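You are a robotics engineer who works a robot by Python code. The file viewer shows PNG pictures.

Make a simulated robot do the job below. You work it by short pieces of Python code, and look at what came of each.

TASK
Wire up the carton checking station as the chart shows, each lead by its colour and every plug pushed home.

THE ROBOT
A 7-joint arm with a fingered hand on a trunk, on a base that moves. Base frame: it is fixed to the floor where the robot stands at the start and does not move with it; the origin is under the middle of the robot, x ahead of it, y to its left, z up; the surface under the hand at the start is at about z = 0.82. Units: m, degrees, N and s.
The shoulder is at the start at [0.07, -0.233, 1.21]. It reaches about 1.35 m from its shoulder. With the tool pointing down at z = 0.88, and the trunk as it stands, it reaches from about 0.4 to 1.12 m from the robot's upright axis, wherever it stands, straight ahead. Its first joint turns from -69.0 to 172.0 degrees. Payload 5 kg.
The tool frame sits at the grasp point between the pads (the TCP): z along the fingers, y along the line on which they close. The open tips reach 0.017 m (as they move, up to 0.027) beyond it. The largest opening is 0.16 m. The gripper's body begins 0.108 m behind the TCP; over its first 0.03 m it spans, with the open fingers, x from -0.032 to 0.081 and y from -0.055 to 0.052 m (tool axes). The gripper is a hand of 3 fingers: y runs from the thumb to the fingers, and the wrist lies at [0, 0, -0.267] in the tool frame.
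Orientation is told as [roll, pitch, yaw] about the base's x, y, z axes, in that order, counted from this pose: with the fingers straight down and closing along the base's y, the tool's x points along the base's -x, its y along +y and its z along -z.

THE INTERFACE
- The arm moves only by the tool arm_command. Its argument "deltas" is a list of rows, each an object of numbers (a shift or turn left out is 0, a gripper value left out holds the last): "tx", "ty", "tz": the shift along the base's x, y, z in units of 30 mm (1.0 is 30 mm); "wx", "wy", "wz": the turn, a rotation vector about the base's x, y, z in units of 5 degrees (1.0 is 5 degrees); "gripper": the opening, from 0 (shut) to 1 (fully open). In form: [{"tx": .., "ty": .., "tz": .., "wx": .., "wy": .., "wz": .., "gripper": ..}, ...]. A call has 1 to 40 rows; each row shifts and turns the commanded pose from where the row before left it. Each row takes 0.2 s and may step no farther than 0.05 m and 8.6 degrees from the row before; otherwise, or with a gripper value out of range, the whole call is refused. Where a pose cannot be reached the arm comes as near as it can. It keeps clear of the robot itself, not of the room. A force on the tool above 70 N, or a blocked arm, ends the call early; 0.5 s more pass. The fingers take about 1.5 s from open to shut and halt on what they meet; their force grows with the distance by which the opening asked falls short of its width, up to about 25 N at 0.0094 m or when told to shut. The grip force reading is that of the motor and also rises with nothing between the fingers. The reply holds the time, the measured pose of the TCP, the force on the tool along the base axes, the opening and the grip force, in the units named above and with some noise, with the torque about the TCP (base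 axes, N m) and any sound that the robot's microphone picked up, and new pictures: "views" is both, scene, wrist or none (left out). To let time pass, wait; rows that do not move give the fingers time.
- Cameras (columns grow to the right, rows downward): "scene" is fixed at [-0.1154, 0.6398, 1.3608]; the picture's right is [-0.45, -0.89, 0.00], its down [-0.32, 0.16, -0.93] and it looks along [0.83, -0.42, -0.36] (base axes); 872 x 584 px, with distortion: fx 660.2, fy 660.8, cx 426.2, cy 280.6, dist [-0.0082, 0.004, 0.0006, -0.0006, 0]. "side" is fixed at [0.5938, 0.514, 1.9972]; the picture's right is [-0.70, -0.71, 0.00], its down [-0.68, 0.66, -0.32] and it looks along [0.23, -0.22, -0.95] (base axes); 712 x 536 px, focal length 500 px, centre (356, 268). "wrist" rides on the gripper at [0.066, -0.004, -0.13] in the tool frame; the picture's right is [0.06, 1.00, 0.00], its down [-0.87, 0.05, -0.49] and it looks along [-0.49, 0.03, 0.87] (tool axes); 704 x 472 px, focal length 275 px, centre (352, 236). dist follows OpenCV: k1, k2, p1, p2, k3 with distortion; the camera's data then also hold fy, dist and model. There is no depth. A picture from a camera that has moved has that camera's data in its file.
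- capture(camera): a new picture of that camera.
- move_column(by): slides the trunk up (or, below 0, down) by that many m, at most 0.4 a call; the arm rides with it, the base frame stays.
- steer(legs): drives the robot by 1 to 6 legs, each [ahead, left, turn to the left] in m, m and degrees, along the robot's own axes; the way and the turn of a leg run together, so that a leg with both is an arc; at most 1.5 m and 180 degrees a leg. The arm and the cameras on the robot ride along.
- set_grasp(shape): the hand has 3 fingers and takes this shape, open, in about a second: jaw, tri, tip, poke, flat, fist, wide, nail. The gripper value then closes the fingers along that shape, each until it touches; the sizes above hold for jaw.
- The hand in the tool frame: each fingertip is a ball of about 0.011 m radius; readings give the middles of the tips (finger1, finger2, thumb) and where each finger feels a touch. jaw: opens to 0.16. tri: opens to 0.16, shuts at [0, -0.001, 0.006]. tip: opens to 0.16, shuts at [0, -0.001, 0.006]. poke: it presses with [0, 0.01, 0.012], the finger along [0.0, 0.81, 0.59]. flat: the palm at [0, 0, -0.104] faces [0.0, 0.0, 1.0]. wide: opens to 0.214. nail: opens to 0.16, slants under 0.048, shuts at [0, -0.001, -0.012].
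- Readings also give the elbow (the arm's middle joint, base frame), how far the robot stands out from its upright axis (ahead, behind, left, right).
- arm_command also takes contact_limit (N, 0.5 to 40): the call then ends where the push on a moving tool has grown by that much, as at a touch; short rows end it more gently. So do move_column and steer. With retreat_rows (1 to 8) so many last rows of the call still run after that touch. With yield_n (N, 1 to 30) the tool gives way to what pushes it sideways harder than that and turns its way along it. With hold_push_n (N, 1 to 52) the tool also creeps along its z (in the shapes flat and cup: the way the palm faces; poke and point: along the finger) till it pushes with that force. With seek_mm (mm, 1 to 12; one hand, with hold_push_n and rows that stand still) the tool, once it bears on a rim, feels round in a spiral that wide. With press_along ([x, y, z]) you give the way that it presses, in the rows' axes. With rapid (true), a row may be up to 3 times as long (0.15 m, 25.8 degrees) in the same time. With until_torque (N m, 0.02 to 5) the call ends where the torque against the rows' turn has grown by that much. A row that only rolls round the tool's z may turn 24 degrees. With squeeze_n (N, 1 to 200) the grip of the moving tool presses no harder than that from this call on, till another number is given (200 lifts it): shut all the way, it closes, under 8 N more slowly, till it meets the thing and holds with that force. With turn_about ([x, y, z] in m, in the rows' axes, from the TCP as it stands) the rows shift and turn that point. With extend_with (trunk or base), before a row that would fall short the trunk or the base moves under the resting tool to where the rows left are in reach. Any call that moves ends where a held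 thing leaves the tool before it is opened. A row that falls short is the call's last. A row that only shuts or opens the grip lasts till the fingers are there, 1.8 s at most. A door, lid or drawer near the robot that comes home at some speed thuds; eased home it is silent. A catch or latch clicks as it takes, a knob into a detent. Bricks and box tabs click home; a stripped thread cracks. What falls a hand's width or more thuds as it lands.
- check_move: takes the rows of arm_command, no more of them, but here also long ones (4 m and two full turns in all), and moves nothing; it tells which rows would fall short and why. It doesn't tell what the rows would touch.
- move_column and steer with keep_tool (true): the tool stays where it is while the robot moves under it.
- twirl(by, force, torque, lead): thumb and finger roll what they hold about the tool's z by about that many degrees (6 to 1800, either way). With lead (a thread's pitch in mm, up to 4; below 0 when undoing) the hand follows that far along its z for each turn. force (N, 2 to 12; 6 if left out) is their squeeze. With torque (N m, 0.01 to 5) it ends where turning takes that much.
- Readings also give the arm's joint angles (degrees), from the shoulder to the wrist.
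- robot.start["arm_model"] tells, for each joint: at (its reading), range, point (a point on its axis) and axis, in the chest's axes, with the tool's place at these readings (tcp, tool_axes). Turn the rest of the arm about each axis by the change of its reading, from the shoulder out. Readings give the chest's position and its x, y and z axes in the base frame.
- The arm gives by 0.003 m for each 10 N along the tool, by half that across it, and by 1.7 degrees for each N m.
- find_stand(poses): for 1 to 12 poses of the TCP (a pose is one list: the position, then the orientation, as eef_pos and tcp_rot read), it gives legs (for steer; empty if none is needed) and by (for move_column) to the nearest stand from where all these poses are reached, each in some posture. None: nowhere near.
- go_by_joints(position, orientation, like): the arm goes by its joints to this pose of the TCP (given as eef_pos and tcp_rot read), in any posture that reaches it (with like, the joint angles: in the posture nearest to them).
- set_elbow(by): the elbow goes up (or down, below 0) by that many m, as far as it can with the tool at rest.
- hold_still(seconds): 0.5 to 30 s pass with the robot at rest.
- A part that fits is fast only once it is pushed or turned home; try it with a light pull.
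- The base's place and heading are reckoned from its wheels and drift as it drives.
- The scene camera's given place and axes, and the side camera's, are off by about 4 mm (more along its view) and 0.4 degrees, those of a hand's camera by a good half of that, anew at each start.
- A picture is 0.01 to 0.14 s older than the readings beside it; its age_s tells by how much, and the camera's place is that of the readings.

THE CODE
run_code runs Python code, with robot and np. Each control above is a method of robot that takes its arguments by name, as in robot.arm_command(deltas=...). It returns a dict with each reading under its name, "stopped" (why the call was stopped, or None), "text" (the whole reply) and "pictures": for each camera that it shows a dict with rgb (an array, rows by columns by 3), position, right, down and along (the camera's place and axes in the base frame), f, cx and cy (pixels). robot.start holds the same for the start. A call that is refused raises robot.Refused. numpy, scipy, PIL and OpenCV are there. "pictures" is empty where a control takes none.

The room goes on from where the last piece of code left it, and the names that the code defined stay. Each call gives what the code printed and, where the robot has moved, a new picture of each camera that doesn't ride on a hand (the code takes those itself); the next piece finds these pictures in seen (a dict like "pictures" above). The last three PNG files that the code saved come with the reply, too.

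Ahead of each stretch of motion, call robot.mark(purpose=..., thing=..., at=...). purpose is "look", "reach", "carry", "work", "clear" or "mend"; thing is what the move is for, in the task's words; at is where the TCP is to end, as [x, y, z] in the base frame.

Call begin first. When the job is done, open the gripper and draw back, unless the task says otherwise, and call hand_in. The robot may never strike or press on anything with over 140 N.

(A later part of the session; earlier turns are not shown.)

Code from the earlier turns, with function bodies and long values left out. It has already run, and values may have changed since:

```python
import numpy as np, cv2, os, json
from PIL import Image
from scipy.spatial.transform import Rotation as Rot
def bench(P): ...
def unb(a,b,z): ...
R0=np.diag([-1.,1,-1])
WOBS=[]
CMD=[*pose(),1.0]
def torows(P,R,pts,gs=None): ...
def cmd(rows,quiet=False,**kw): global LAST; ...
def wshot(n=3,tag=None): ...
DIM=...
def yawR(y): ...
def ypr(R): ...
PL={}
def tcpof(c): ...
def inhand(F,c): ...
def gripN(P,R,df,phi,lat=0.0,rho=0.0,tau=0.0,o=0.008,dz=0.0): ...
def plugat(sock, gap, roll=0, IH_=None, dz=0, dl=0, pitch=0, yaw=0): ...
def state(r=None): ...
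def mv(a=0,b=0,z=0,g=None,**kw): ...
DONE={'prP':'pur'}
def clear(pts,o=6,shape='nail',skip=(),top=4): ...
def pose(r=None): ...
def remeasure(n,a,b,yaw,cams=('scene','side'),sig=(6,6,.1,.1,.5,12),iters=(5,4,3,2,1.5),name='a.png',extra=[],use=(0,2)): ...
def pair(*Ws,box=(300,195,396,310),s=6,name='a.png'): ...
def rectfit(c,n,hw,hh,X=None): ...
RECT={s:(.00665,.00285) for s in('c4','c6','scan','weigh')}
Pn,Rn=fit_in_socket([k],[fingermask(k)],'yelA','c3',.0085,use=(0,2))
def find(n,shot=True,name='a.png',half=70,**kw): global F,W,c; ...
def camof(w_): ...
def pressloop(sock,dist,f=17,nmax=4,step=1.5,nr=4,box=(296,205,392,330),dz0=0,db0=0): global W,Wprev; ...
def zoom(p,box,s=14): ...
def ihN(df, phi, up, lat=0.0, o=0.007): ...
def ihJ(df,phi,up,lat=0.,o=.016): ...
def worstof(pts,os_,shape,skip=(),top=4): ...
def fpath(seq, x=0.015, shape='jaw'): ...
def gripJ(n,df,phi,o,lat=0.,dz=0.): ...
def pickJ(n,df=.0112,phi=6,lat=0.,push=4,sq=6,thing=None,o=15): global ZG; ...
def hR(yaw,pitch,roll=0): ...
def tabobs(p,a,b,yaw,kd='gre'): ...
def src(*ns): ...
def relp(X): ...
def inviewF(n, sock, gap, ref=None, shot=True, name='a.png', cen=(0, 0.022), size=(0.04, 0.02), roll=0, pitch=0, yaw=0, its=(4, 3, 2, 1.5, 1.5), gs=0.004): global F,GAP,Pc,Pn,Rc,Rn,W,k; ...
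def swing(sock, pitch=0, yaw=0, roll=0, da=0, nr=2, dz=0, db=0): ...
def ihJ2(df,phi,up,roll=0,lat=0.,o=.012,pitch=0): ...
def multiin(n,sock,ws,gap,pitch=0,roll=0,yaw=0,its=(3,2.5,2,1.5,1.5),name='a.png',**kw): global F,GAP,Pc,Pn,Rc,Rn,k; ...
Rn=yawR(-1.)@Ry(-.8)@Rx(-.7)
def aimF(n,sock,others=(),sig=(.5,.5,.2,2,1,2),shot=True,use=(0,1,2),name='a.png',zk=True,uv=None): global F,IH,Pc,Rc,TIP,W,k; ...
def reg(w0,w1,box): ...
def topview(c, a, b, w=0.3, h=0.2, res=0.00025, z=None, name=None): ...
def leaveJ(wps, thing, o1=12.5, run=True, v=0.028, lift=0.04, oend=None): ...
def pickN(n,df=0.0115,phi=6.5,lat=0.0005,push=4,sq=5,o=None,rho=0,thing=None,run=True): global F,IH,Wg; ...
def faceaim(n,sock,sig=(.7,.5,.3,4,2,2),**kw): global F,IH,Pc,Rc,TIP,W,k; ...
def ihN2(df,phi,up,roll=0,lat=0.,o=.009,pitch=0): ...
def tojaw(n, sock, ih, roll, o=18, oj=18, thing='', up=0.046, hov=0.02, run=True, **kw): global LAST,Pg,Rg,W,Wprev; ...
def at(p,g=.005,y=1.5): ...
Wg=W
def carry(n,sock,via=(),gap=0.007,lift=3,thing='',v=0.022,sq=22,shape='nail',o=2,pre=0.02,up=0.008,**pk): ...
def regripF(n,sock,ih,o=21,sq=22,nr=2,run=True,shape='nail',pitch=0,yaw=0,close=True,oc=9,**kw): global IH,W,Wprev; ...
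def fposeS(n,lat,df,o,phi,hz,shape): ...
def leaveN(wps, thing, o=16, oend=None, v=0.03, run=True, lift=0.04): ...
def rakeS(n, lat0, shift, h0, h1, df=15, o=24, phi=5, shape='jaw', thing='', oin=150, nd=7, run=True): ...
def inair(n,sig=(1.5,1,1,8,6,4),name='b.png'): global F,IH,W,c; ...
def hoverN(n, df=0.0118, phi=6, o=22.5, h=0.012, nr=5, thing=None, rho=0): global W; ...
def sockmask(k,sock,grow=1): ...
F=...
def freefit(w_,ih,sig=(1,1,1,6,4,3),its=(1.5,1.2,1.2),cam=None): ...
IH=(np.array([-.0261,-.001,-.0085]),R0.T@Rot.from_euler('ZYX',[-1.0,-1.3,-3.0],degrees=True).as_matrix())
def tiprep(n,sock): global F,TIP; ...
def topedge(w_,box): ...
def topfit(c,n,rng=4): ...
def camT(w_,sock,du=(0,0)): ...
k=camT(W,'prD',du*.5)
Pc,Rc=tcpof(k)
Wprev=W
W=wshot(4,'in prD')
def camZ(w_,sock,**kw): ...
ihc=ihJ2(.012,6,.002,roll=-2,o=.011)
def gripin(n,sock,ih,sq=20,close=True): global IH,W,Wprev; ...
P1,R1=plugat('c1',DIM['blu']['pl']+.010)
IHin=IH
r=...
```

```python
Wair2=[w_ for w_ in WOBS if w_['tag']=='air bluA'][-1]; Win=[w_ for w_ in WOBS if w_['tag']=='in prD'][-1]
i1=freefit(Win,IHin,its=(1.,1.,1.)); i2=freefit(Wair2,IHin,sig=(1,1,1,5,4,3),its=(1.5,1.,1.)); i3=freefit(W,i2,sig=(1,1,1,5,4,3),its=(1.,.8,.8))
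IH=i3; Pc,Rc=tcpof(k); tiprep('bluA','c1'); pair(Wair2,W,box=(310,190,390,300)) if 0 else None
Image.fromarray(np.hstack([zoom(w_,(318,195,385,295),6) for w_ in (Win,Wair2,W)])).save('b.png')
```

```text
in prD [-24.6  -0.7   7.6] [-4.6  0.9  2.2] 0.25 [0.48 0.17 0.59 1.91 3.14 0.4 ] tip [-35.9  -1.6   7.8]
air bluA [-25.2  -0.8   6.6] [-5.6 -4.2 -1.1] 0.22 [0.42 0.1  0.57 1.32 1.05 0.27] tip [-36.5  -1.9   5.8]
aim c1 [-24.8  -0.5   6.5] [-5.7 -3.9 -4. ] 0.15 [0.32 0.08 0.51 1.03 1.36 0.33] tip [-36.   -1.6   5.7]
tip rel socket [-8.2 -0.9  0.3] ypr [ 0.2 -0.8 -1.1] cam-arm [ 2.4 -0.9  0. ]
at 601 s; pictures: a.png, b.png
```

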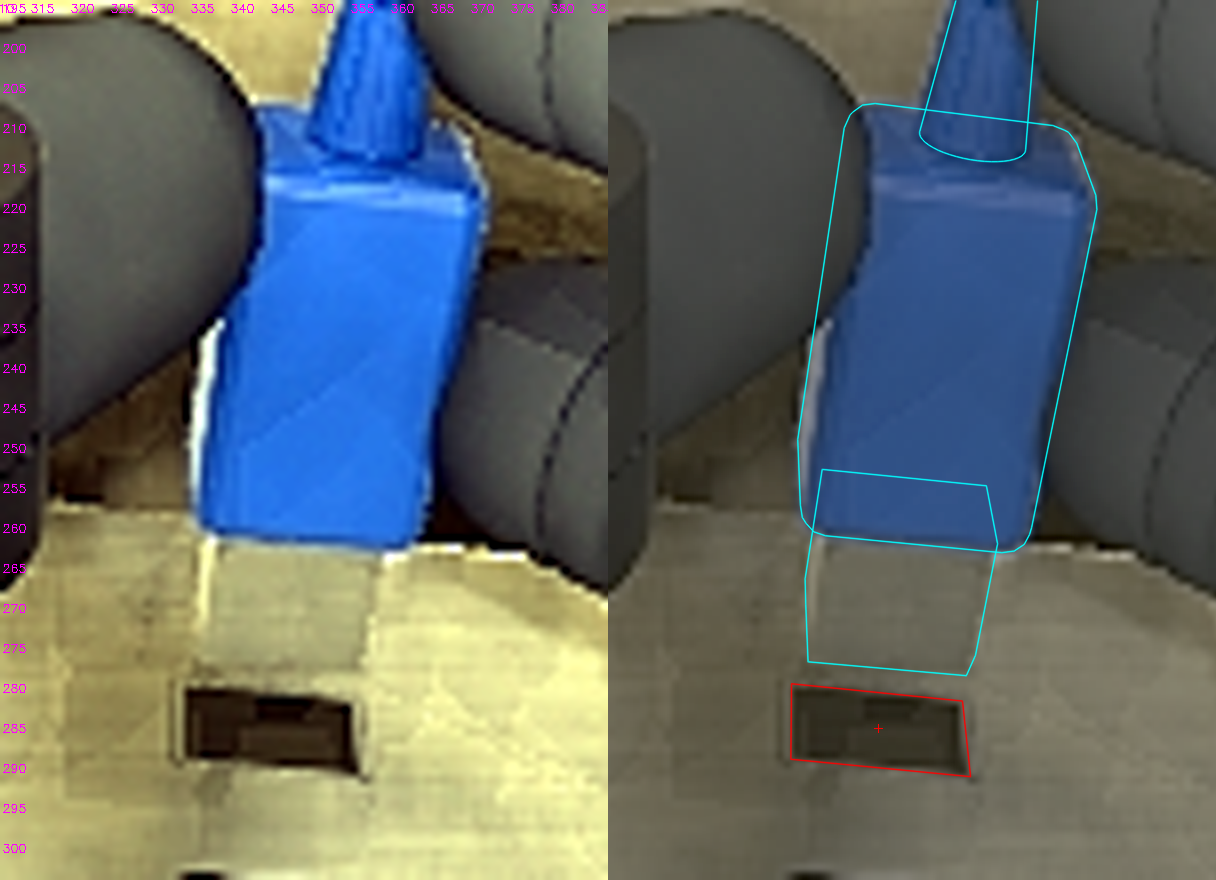

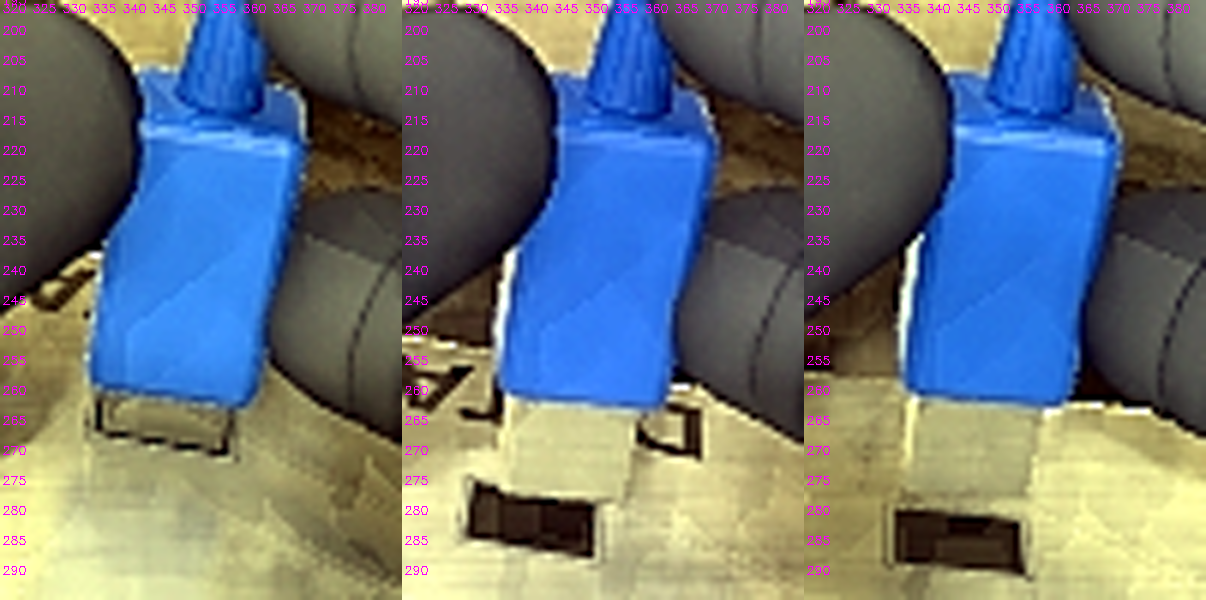

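```python
IH=(np.array([-.0249,-.0006,.0066]),R0.T@Rot.from_euler('ZYX',[-5.7,-4.0,-3.0],degrees=True).as_matrix())
for p_ in (0,-1.5,-3): print(p_,clear([plugat('c1',0,pitch=p_)],o=10,shape='jaw'),clear([plugat('c1',.005,pitch=p_)],o=10,shape='jaw',top=1))
r=cmd(nudgeF('bluA','c1',.003,pitch=-1.5)); state()
W=wshot(5,'near c1'); k=camZ(W,'c1'); Pc,Rc=tcpof(k); tiprep('bluA','c1')
k2=camT(W,'c1',(0,.15)); print('top-edge camera differs',(bench(k2.p-k.p)*1000).round(2))
i3=freefit(W,IH,sig=(1,1,1,5,4,3),its=(1.,.8,.8))
```

```text
0 {'scan': (-0.1, 'f2.1.50'), 'ctl': (0.2, 'th.2.33'), '@c2': (1.2, 'th.0.50'), 'table': (21.6, 'th.0.00')} {'@c2': (1.2, 'th.0.50')}
-1.5 {'@c2': (0.9, 'th.0.50'), 'scan': (1.0, 'f2.1.50'), 'ctl': (1.0, 'f2.0.00'), 'table': (21.0, 'th.0.00')} {'@c2': (0.9, 'th.0.50')}
-3 {'@c2': (0.5, 'th.0.50'), 'ctl': (1.0, 'f2.0.00'), 'scan': (2.0, 'f2.1.50'), 'table': (20.4, 'th.0.00')} {'@c2': (0.5, 'th.0.50')}
t 601.6 pos [0.8371, 0.4293, 0.8593] rot [3.2, 2.2, 24.0] F [-0.9, 0.6, 0.2] open 0.0099 grip 8.0 stop None
   err mm [-3.4  0.8  0.5] deg [-0.   0.   0.3] q [99.2, 38.7, -118.7, 91.4, -65.5, 9.8, 54.8] elb [ 0.68 -0.17  1.38]
   F bench [-0.7  0.8  0.2] mean None touch [[0.0115, 0.0066, 0.0082], [-0.0137, 0.0079, 0.0061], [-0.0011, -0.0066, 0.0047]] | []
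tip rel socket [-3.9 -0.7  0.6] ypr [ 0.3 -1.6  0. ] cam-arm [ 2.5 -1.7  0. ]
top-edge camera differs [0.03 0.27 0.  ]
near c1 [-24.7  -0.4   6.2] [-5.5 -4.8 -4.1] 0.16 [0.33 0.09 0.53 1.07 0.98 0.32] tip [-35.9  -1.5   5.3]
at 602 s; pictures: scene, side, a.png
```

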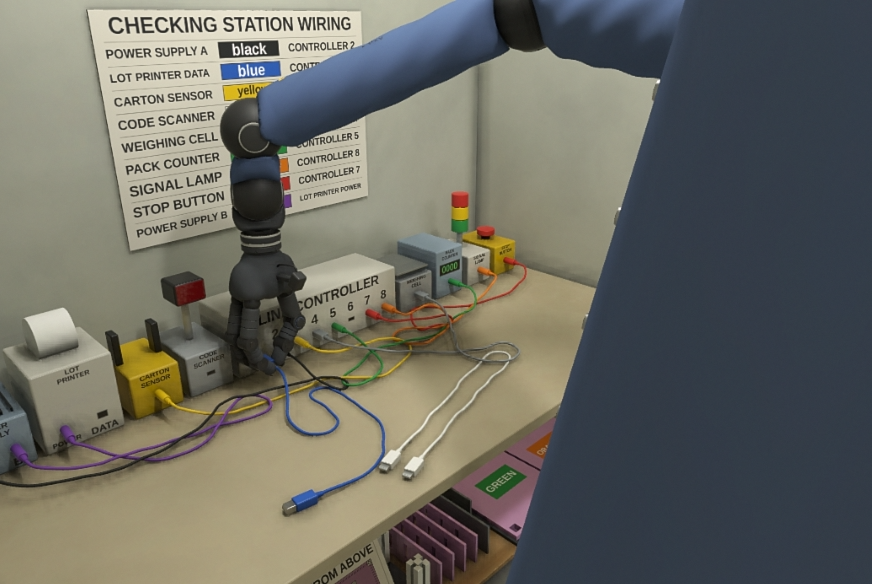

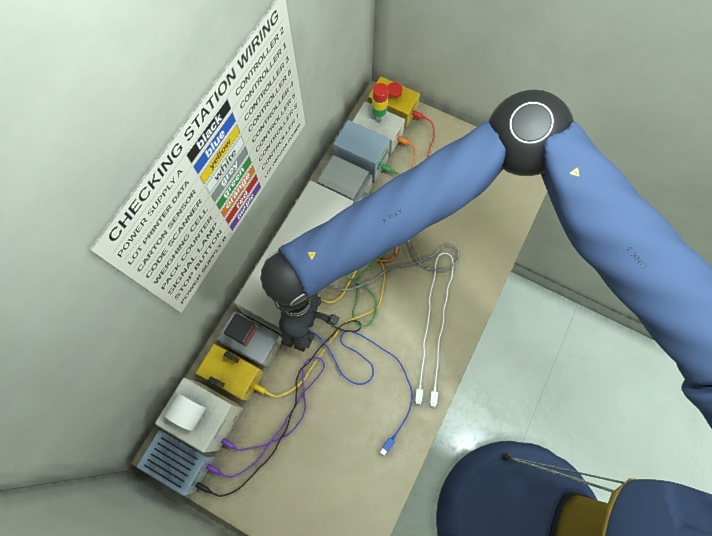

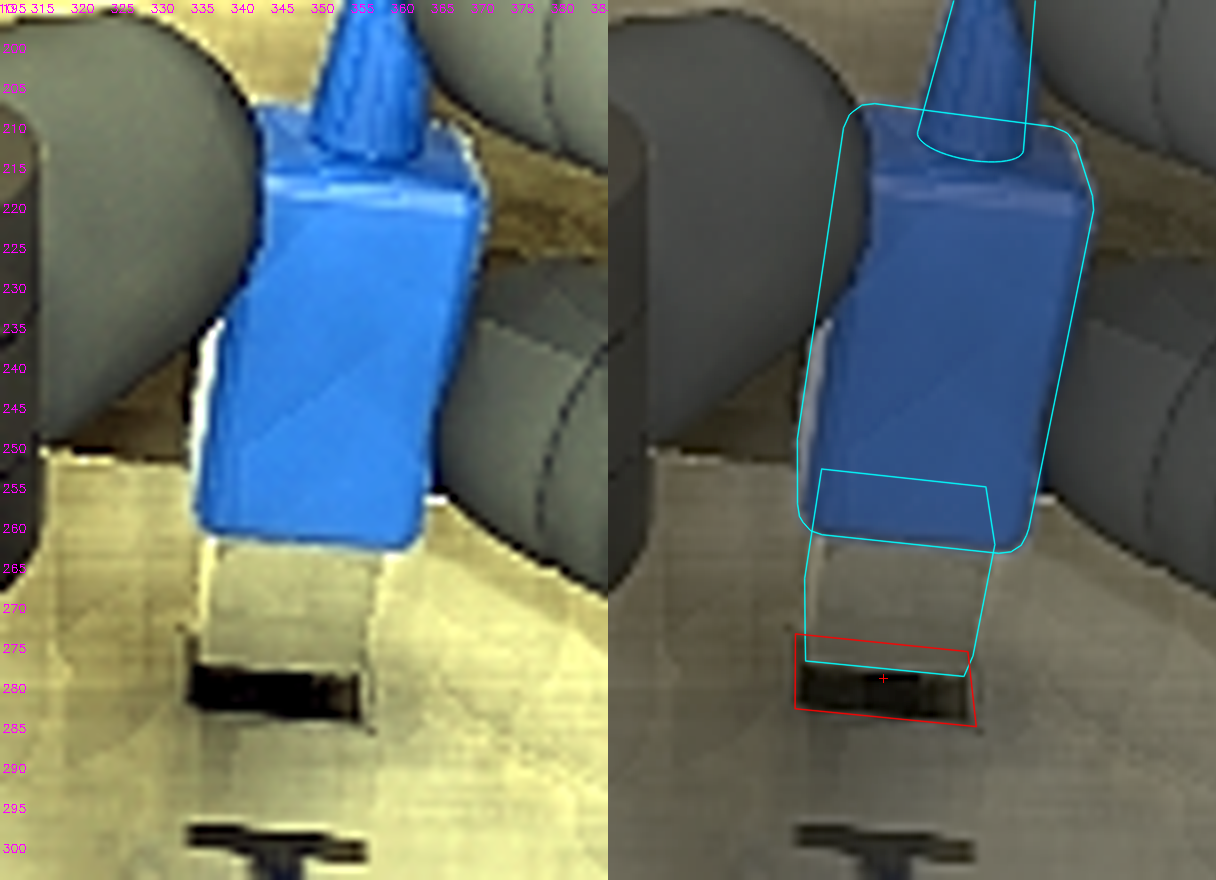

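```python
robot.mark(purpose='work',thing='blue plug into controller port 1',at=plugat('c1',0,pitch=-1.5)[0].tolist())
CMD[0],CMD[1]=pose(); Wprev=W
r=cmd([mv(1.2,.45,-.55)]+[mv(1.2)]*6,contact_limit=3.5); state(); print(r['ft_torque'])
W=wshot(4,'in c1'); pair(Wprev,W,box=(306,195,392,310))
```

```text
t 603.4 pos [0.8427, 0.4309, 0.8592] rot [3.2, 2.2, 24.0] F [-1.5, -1.6, -0.6] open 0.0099 grip 7.8 stop stopped in row 6: the force on the tool changed by as much as was asked; the commanded pose now lies on the row's line, as far along as the tool got
   err mm [-2.6 -0.6  0.5] deg [0. 0. 0.] q [99.1, 38.4, -118.7, 90.6, -65.6, 10.1, 54.3] elb [ 0.68 -0.17  1.39]
   F bench [-1.9 -1.1 -0.6] mean None touch [[0.0129, 0.0062, 0.0091], [-0.0135, 0.0088, 0.0058], [-0.0014, -0.0062, 0.0049]] | []
[0.0, 0.03, 0.02]
at 603 s; pictures: scene, side, a.png
```

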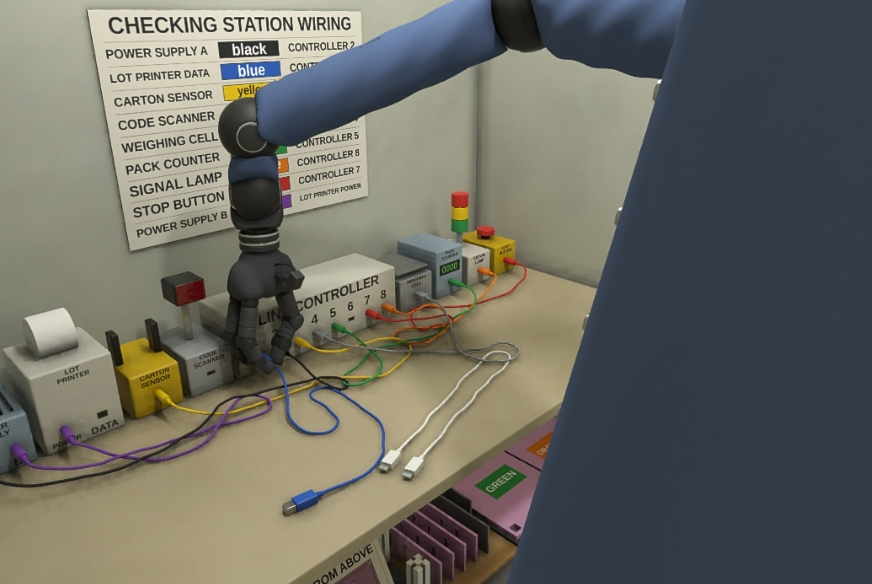

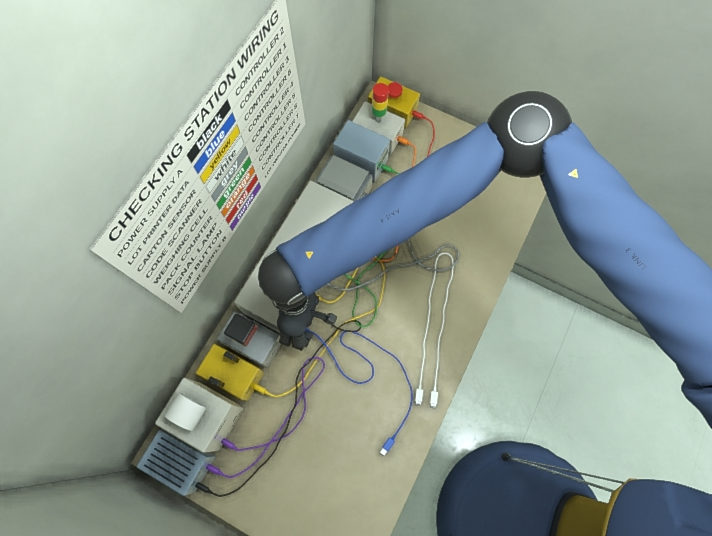

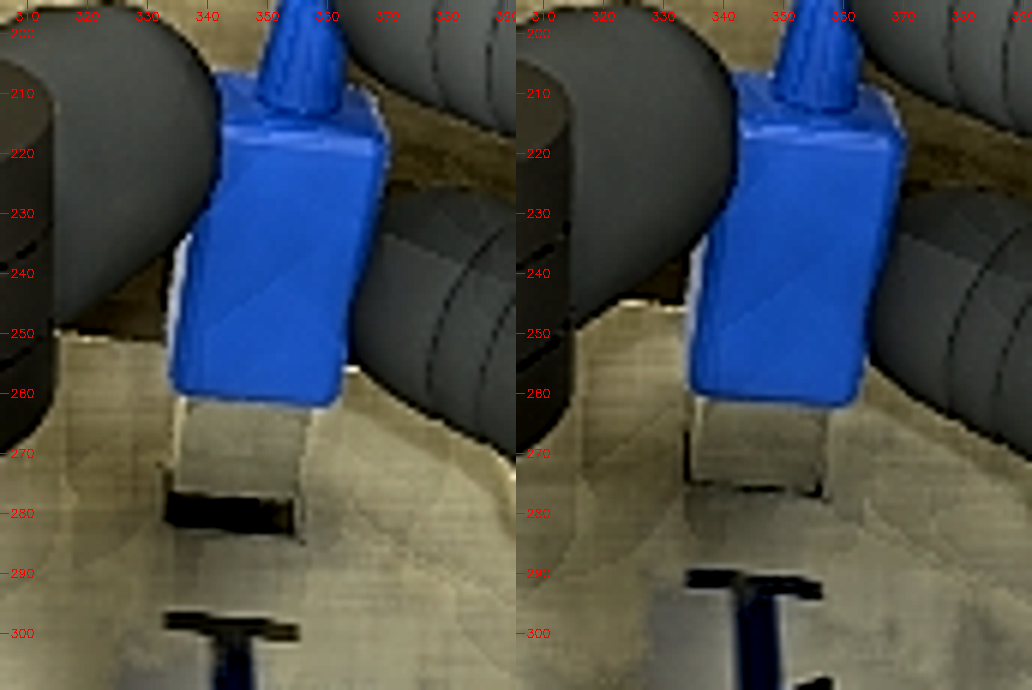

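```python
r=cmd([{},{}],squeeze_n=22,quiet=True); print(r['finger_force'],r.get('touch'))
s=pressloop('c1',9.8,f=17,nr=5,box=(306,195,392,310))
```

```text
21.9 [[0.0127, 0.0057, 0.0081], [-0.0144, 0.0094, 0.0047], [-0.0016, -0.0067, 0.0047]]
0 moved [ 6.8 -0.8 -1. ] F [-16.3  -1.2   2.4] 0.0095 21.7 None 
1 moved [10.4  0.7  0. ] F [-13.4  -1.4   2. ] 0.0095 22.0 None SNAP
   F bench [-13.4  -1.4   2. ] mean [-11.91, -4.22, 2.27] touch [[0.0124, 0.0071, 0.0081], [-0.0145, 0.0086, 0.0049], [-0.0016, -0.0063, 0.0049]] | ['heard: snap']
at 606 s; pictures: scene, side, a.png
```

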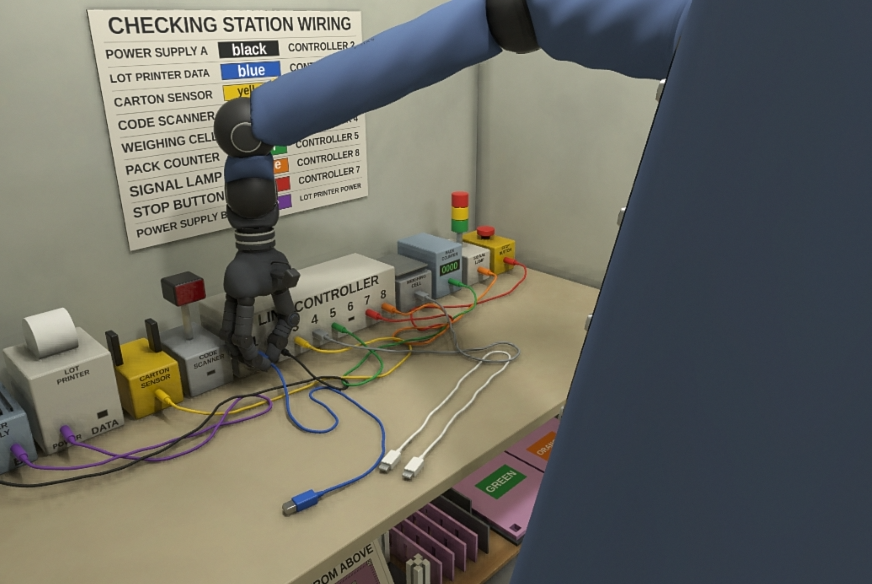

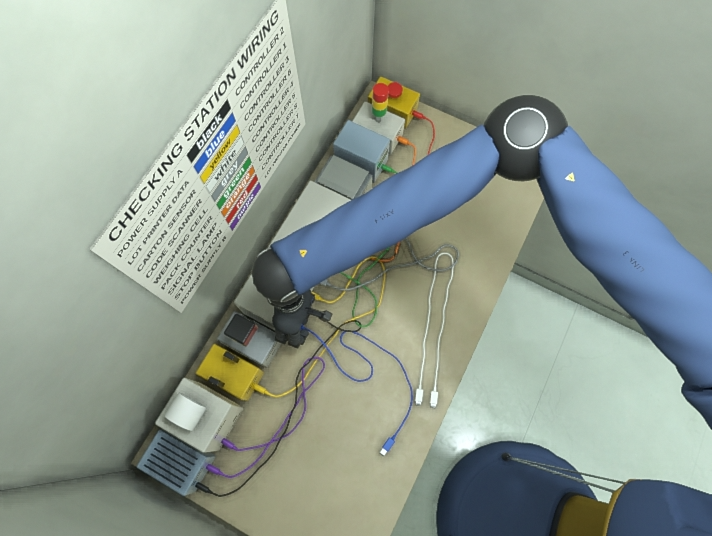

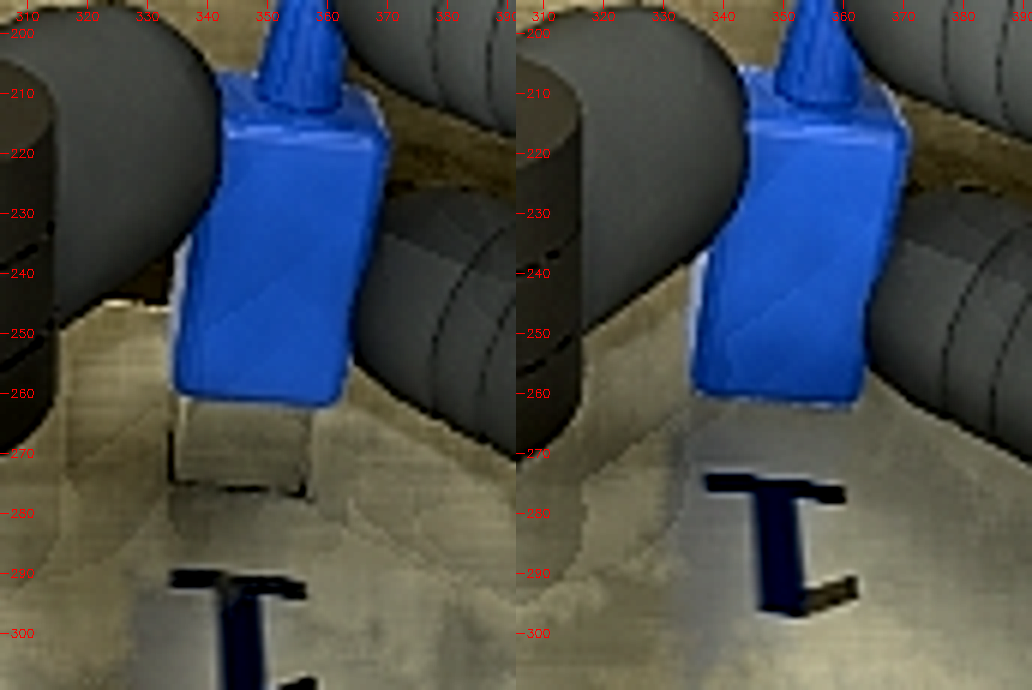

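```python
multiin('bluA','c1',[W],.0005,its=(2,1.5,1.2,1.2),name='b.png'); DONE['c1']='blu'
remeasure('bluB',.645,.303,102.5,iters=(3,2,1.5))
Pg,Rg=gripN(*PL['bluB'],.0118,6,lat=.0005,rho=2.5); Ph=np.r_[Pg[:2],.872]
Rm=Rot.from_matrix([pose()[1],Rg]).mean([.6,.4]).as_matrix()
wps=[(unb(.82,.21,.915),Rm),(Ph,Rg)]
leaveJ(wps,'blue plug for the printer data socket',o1=15,oend=120,run=False)
print(clear([(Pg,Rg)],o=22.5))
```

```text
gap 0.7(0.5) yaw 2.6(0.7) pitch 1.8(4.0) roll 0.2(1.5) off 0.4 0.1 cam-arm [[1.6, -2.1, 0.0]]
   balls [[-40.2, 9.3, 1.5], [-10.8, 14.9, 1.5], [-24.1, -17.0, 1.3]] touch [[-37.0, 4.4, -0.8], [-10.2, 7.4, 2.2], [-22.2, -8.3, 1.5]]
bluB [0.6469 0.3054 0.8271] [81.4 -0.1 -0. ] [61, 33] 0.13
14 rows {'ctl': (7.3, 'f2.0.00', 0), 'scan': (8.8, 'f2.0.83', 0), '@c2': (14.8, 'th.0.00', 0), '@c1': (15.3, 'th.0.00', 0)}
{'table': (-1.7, 'th.0.00'), 'bluB': (4.1, 'th.0.00'), 'whiA': (69.1, 'f1.0.00'), 'whiB': (81.1, 'f1.0.83')}
at 606 s; pictures: scene, side, b.png, a.png
```

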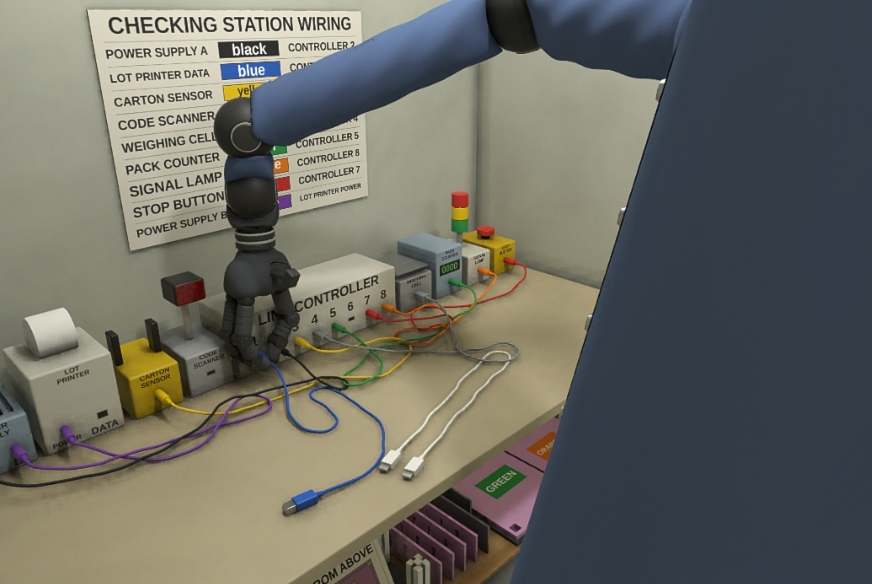

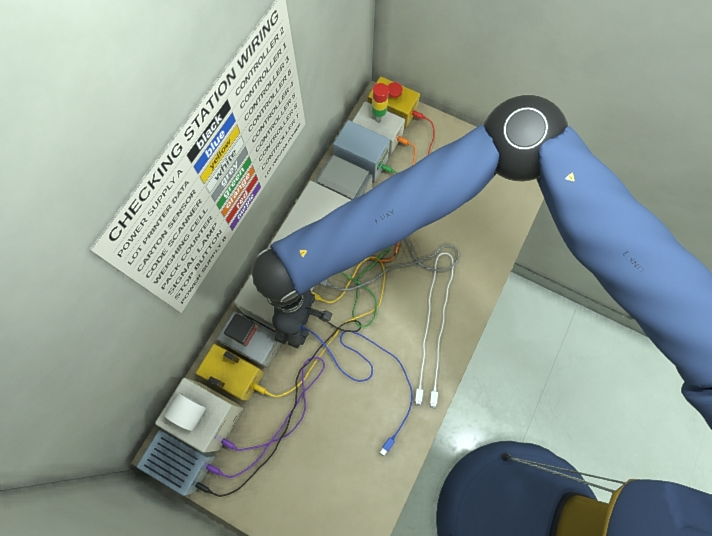

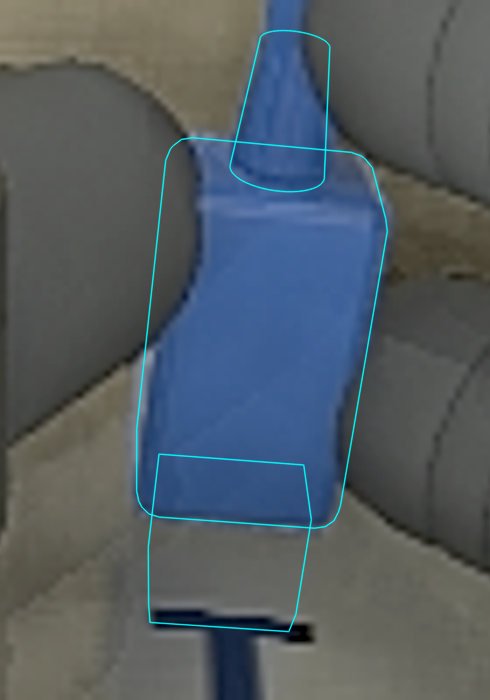

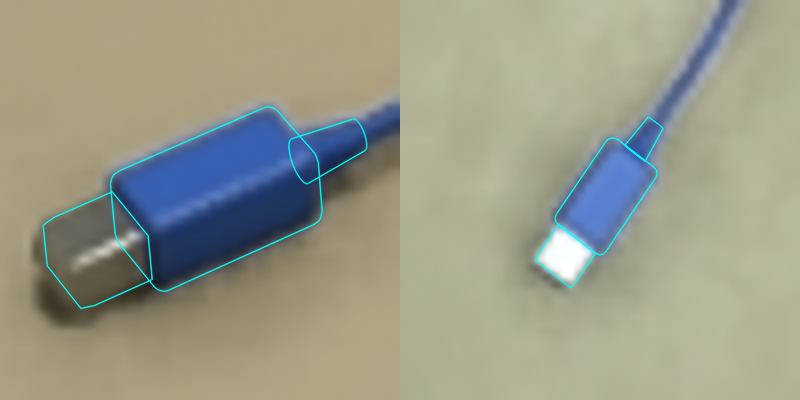

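```python
r=leaveJ(wps,'blue plug for the printer data socket',o1=14.5,oend=120); state()
LAST=robot.set_grasp(shape='nail'); CMD[0],CMD[1]=pose()
W=wshot(4,'over bluB'); find('bluB',shot=False,rx=5,ry=5,ryaw=6,st=.7,sy=2)
```

```text
14 rows {'ctl': (7.2, 'f2.0.00', 0), 'scan': (8.8, 'f2.0.83', 0), '@c2': (14.9, 'th.0.00', 0), '@c1': (15.2, 'th.0.00', 0)}
   F bench [ 0.1  0.1 -0.1] mean None touch None | []
0.0228
t 611.2 pos [0.5312, 0.4602, 0.8736] rot [2.8, -0.8, 105.0] F [0.8, -0.1, -0.2] open 0.119 grip 0.1 stop None
   err mm [ 5.2 -1.6  1.6] deg [ 0.3  0.4 -0.2] q [102.5, 32.1, -120.0, 127.1, -63.8, -2.8, 12.1] elb [ 0.71 -0.11  1.42]
   F bench [ 0.7 -0.3 -0.2] mean None touch None | []
bluB [0.6453 0.3061 0.8271] ypr [80. -0.  0.] med 0.21 [145] tips [[-53.5, 83.3, 44.9], [-23.1, 86.9, 44.9], [-16.0, -94.7, 37.9]]
at 612 s; pictures: scene, side, a.png
```

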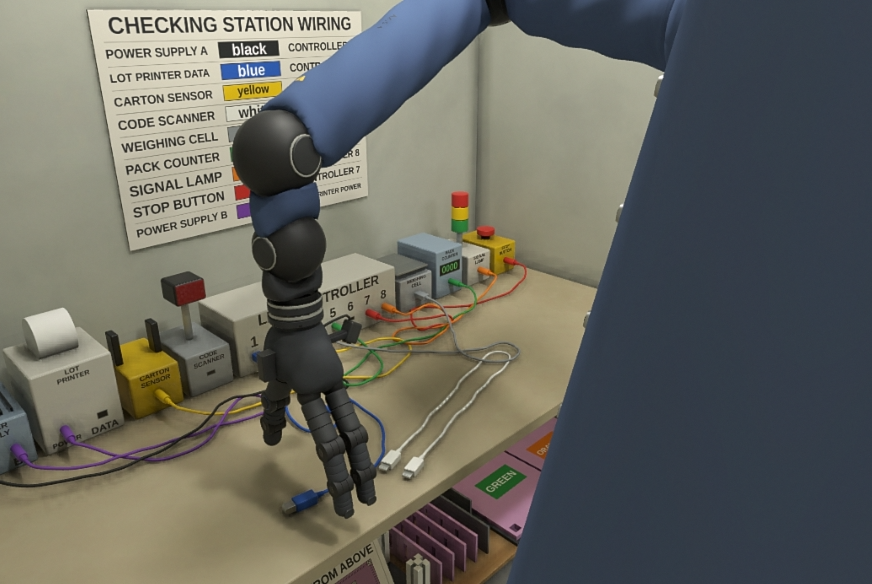

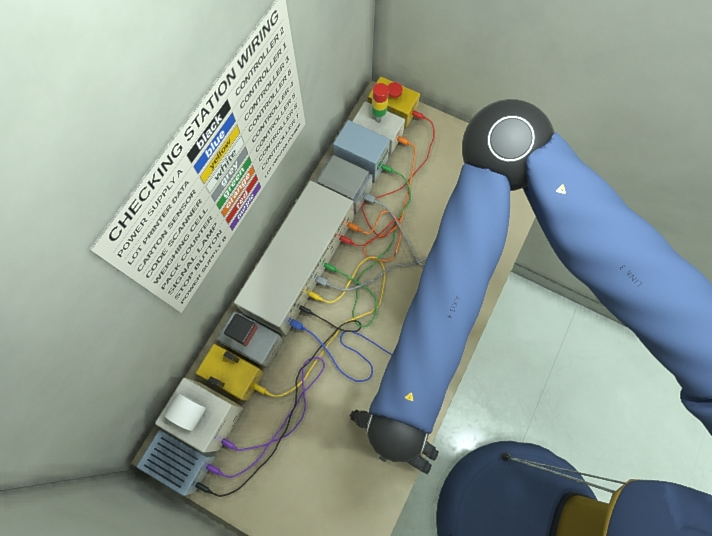

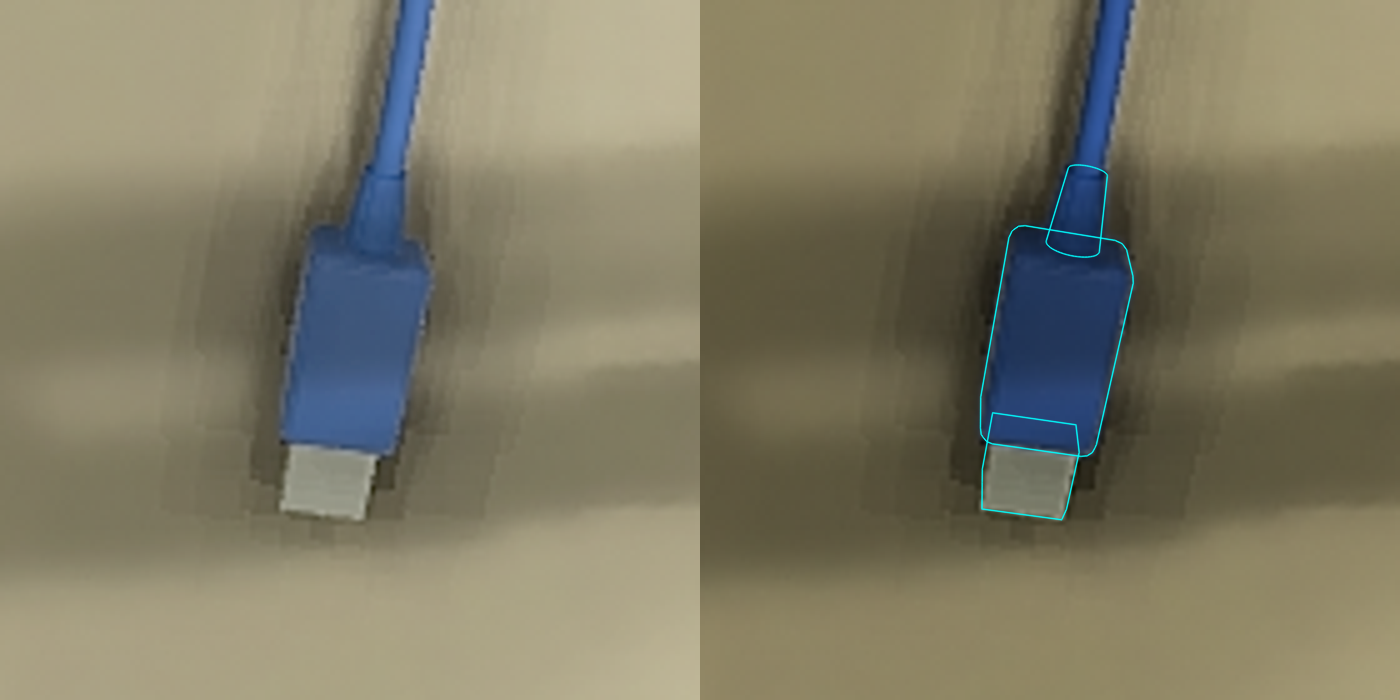

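```python
hoverN('bluB',thing='blue plug for the printer data socket',rho=2.5)
find('bluB',shot=False,rx=3,ry=3,ryaw=4,st=.5,sy=2,name=None)
pickN('bluB',df=.0118,phi=6,sq=6,rho=2.5,thing='blue plug for the printer data socket')
IHt=IH
```

```text
t 614.4 pos [0.5238, 0.4622, 0.8276] rot [2.4, -0.3, 103.5] F [-0.9, -1.0, -0.1] open 0.0266 grip 0.1 stop None
   err mm [-2.2  1.8 -2.6] deg [ 0.1 -0.1 -0.3] q [98.4, 30.3, -121.8, 125.3, -62.5, -7.4, 13.3] elb [ 0.72 -0.09  1.38]
   F bench [-1.2 -0.7 -0.1] mean None touch None | []
bluB [0.6452 0.3061 0.8272] ypr [80.1  0.  -0. ] med 0.2 [181] tips [[-39.9, 22.0, 13.3], [-11.2, 26.5, 12.9], [-20.8, -28.5, 11.9]]
[[0.0142, 0.0217, -0.0125], [-0.0149, 0.0217, -0.0118], [-0.0006, -0.023, -0.0128]]
down [0.528, 0.4616, 0.8188] [0.1, -0.1, 2.8] [None, None, [0.0004, -0.024, -0.002]]
t 617.4 pos [0.5286, 0.4618, 0.8194] rot [2.1, -0.3, 104.0] F [0.8, 0.6, 3.2] open 0.0093 grip 6.0 stop None
   err mm [ 2.2 -0.   0.2] deg [ 0.1 -0.4  0.1] q [98.7, 30.3, -122.7, 124.8, -61.6, -7.5, 12.2] elb [ 0.71 -0.09  1.38]
   F bench [0.9 0.3 3.2] mean [0.08, -0.04, 3.06] touch [[0.0118, 0.0035, -0.0091], [-0.0154, 0.0066, -0.0134], [0.0002, -0.0136, -0.0094]] | []
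[[0.0148, 0.0112, -0.0116], [-0.0146, 0.0172, -0.012], [0.0003, -0.0178, -0.0133]]
bluB ypr [82.4 -0.1 -0. ] med 0.25 [120] tips [[-41.4, 10.3, 3.6], [-12.5, 18.2, 4.4], [-25.1, -17.7, 4.3]]
in hand [-25.9  -1.9  -8.3] [-3.8  0.1 -2.2]
at 617 s; pictures: scene, side, b.png
```

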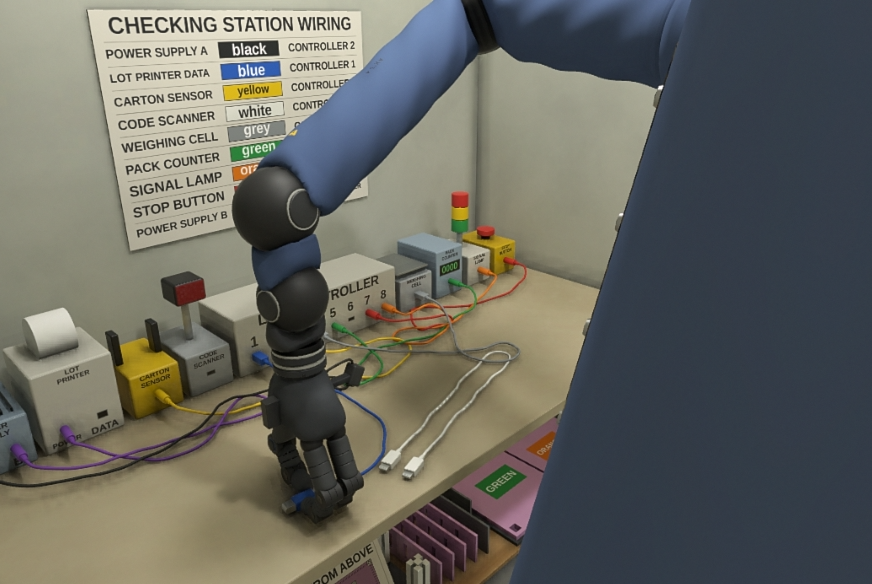

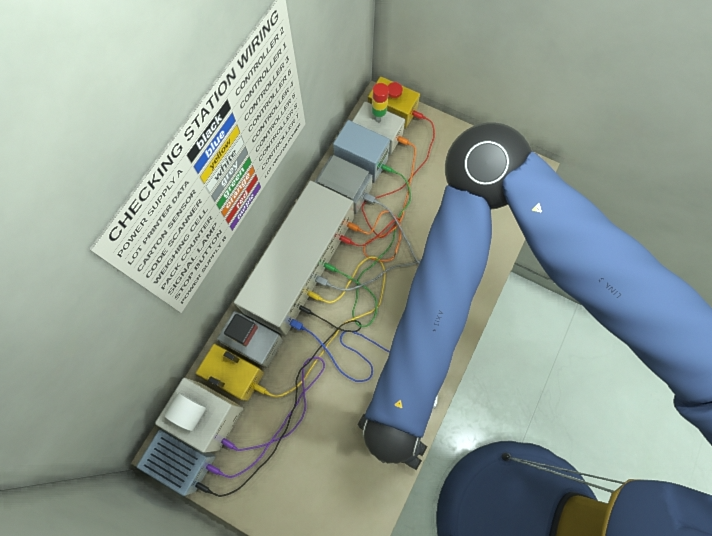

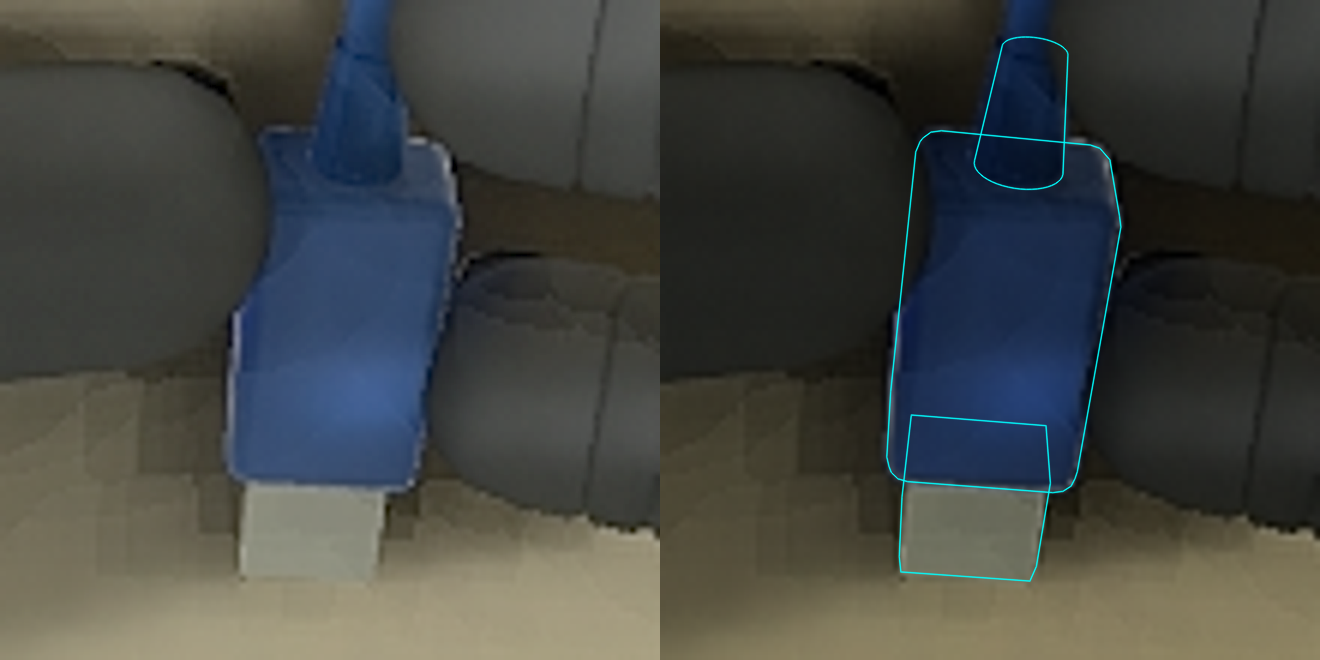

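```python
IH=(IHt[0]+[-.0002,0,.0002],R0.T@Rot.from_euler('ZYX',[-4.0,-1.3,-4.0],degrees=True).as_matrix()); IHb=IH
r=carry('bluB','prD',via=[(unb(.76,.345,.880),.5),(unb(.87,.39,.876),.92)],gap=.010,lift=3,sq=6,o=9,pre=.012,up=.015,thing='blue plug to the printer data socket',roll=1.5,pitch=-1,yaw=1,v=.026,dz=.0005)
W=wshot(5,'aim prD'); Wa=W; k=camof(W); u_=rectfit(k,'prD',*RECT['prD']); k=camT(W,'prD',u_-topfit(k,'prD')); Pc,Rc=tcpof(k)
i1=freefit(Wg,IHt,its=(1.2,1.,1.)); i3=freefit(W,IHb,its=(1.2,1.,.8)); tiprep('bluB','prD')
```

```text
17 rows {'@prP': (5.2, 'f2.1.00'), '@carton': (20.9, 'th.1.50'), 'pr': (22.3, 'f2.2.83'), 'carton': (27.4, 'th.2.00')} end {'@prP': (5.2, 'f2.1.00'), '@carton': (20.9, 'th.1.50'), 'pr': (22.3, 'f2.2.83'), 'table': (23.4, 'th.0.00')}
lift 0.0091 6.2 [[0.0122, 0.0034, -0.0085], [-0.0149, 0.0066, -0.0123], [-0.0006, -0.0082, -0.0132]]
t 622.2 pos [0.7551, 0.663, 0.8419] rot [6.0, 0.2, 22.9] F [0.4, -0.1, -0.3] open 0.009 grip 6.3 stop None
   err mm [-1.4  0.7 -2.2] deg [ 0.3  0.5 -0. ] q [93.7, 20.8, -111.5, 84.7, -64.6, 7.2, 68.1] elb [0.74 0.   1.35]
   F bench [ 0.4 -0.2 -0.3] mean None touch [[0.012, 0.0026, -0.0084], [-0.0153, 0.0068, -0.0121], [-0.0013, -0.0078, -0.0128]] | []
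[[0.0148, 0.0112, -0.0116], [-0.0146, 0.0172, -0.012], [0.0003, -0.0178, -0.0133]]
grip bluB [-25.3  -2.   -9. ] [-3.6 -0.5 -3.5] 0.2 [0.5  0.08 0.58 1.06 1.06 0.3 ] tip [-36.6  -2.7  -9.1]
aim prD [-26.   -1.9  -8.4] [-3.9 -2.1 -4.5] 0.14 [0.37 0.09 0.44 0.99 1.12 0.29] tip [-37.3  -2.6  -8.9]
tip rel socket [-9.3 -0.8 -1.6] ypr [ 1.  -0.8  2. ] cam-arm [ 2.  -1.7  0. ]
at 622 s; pictures: scene, side, a.png
```

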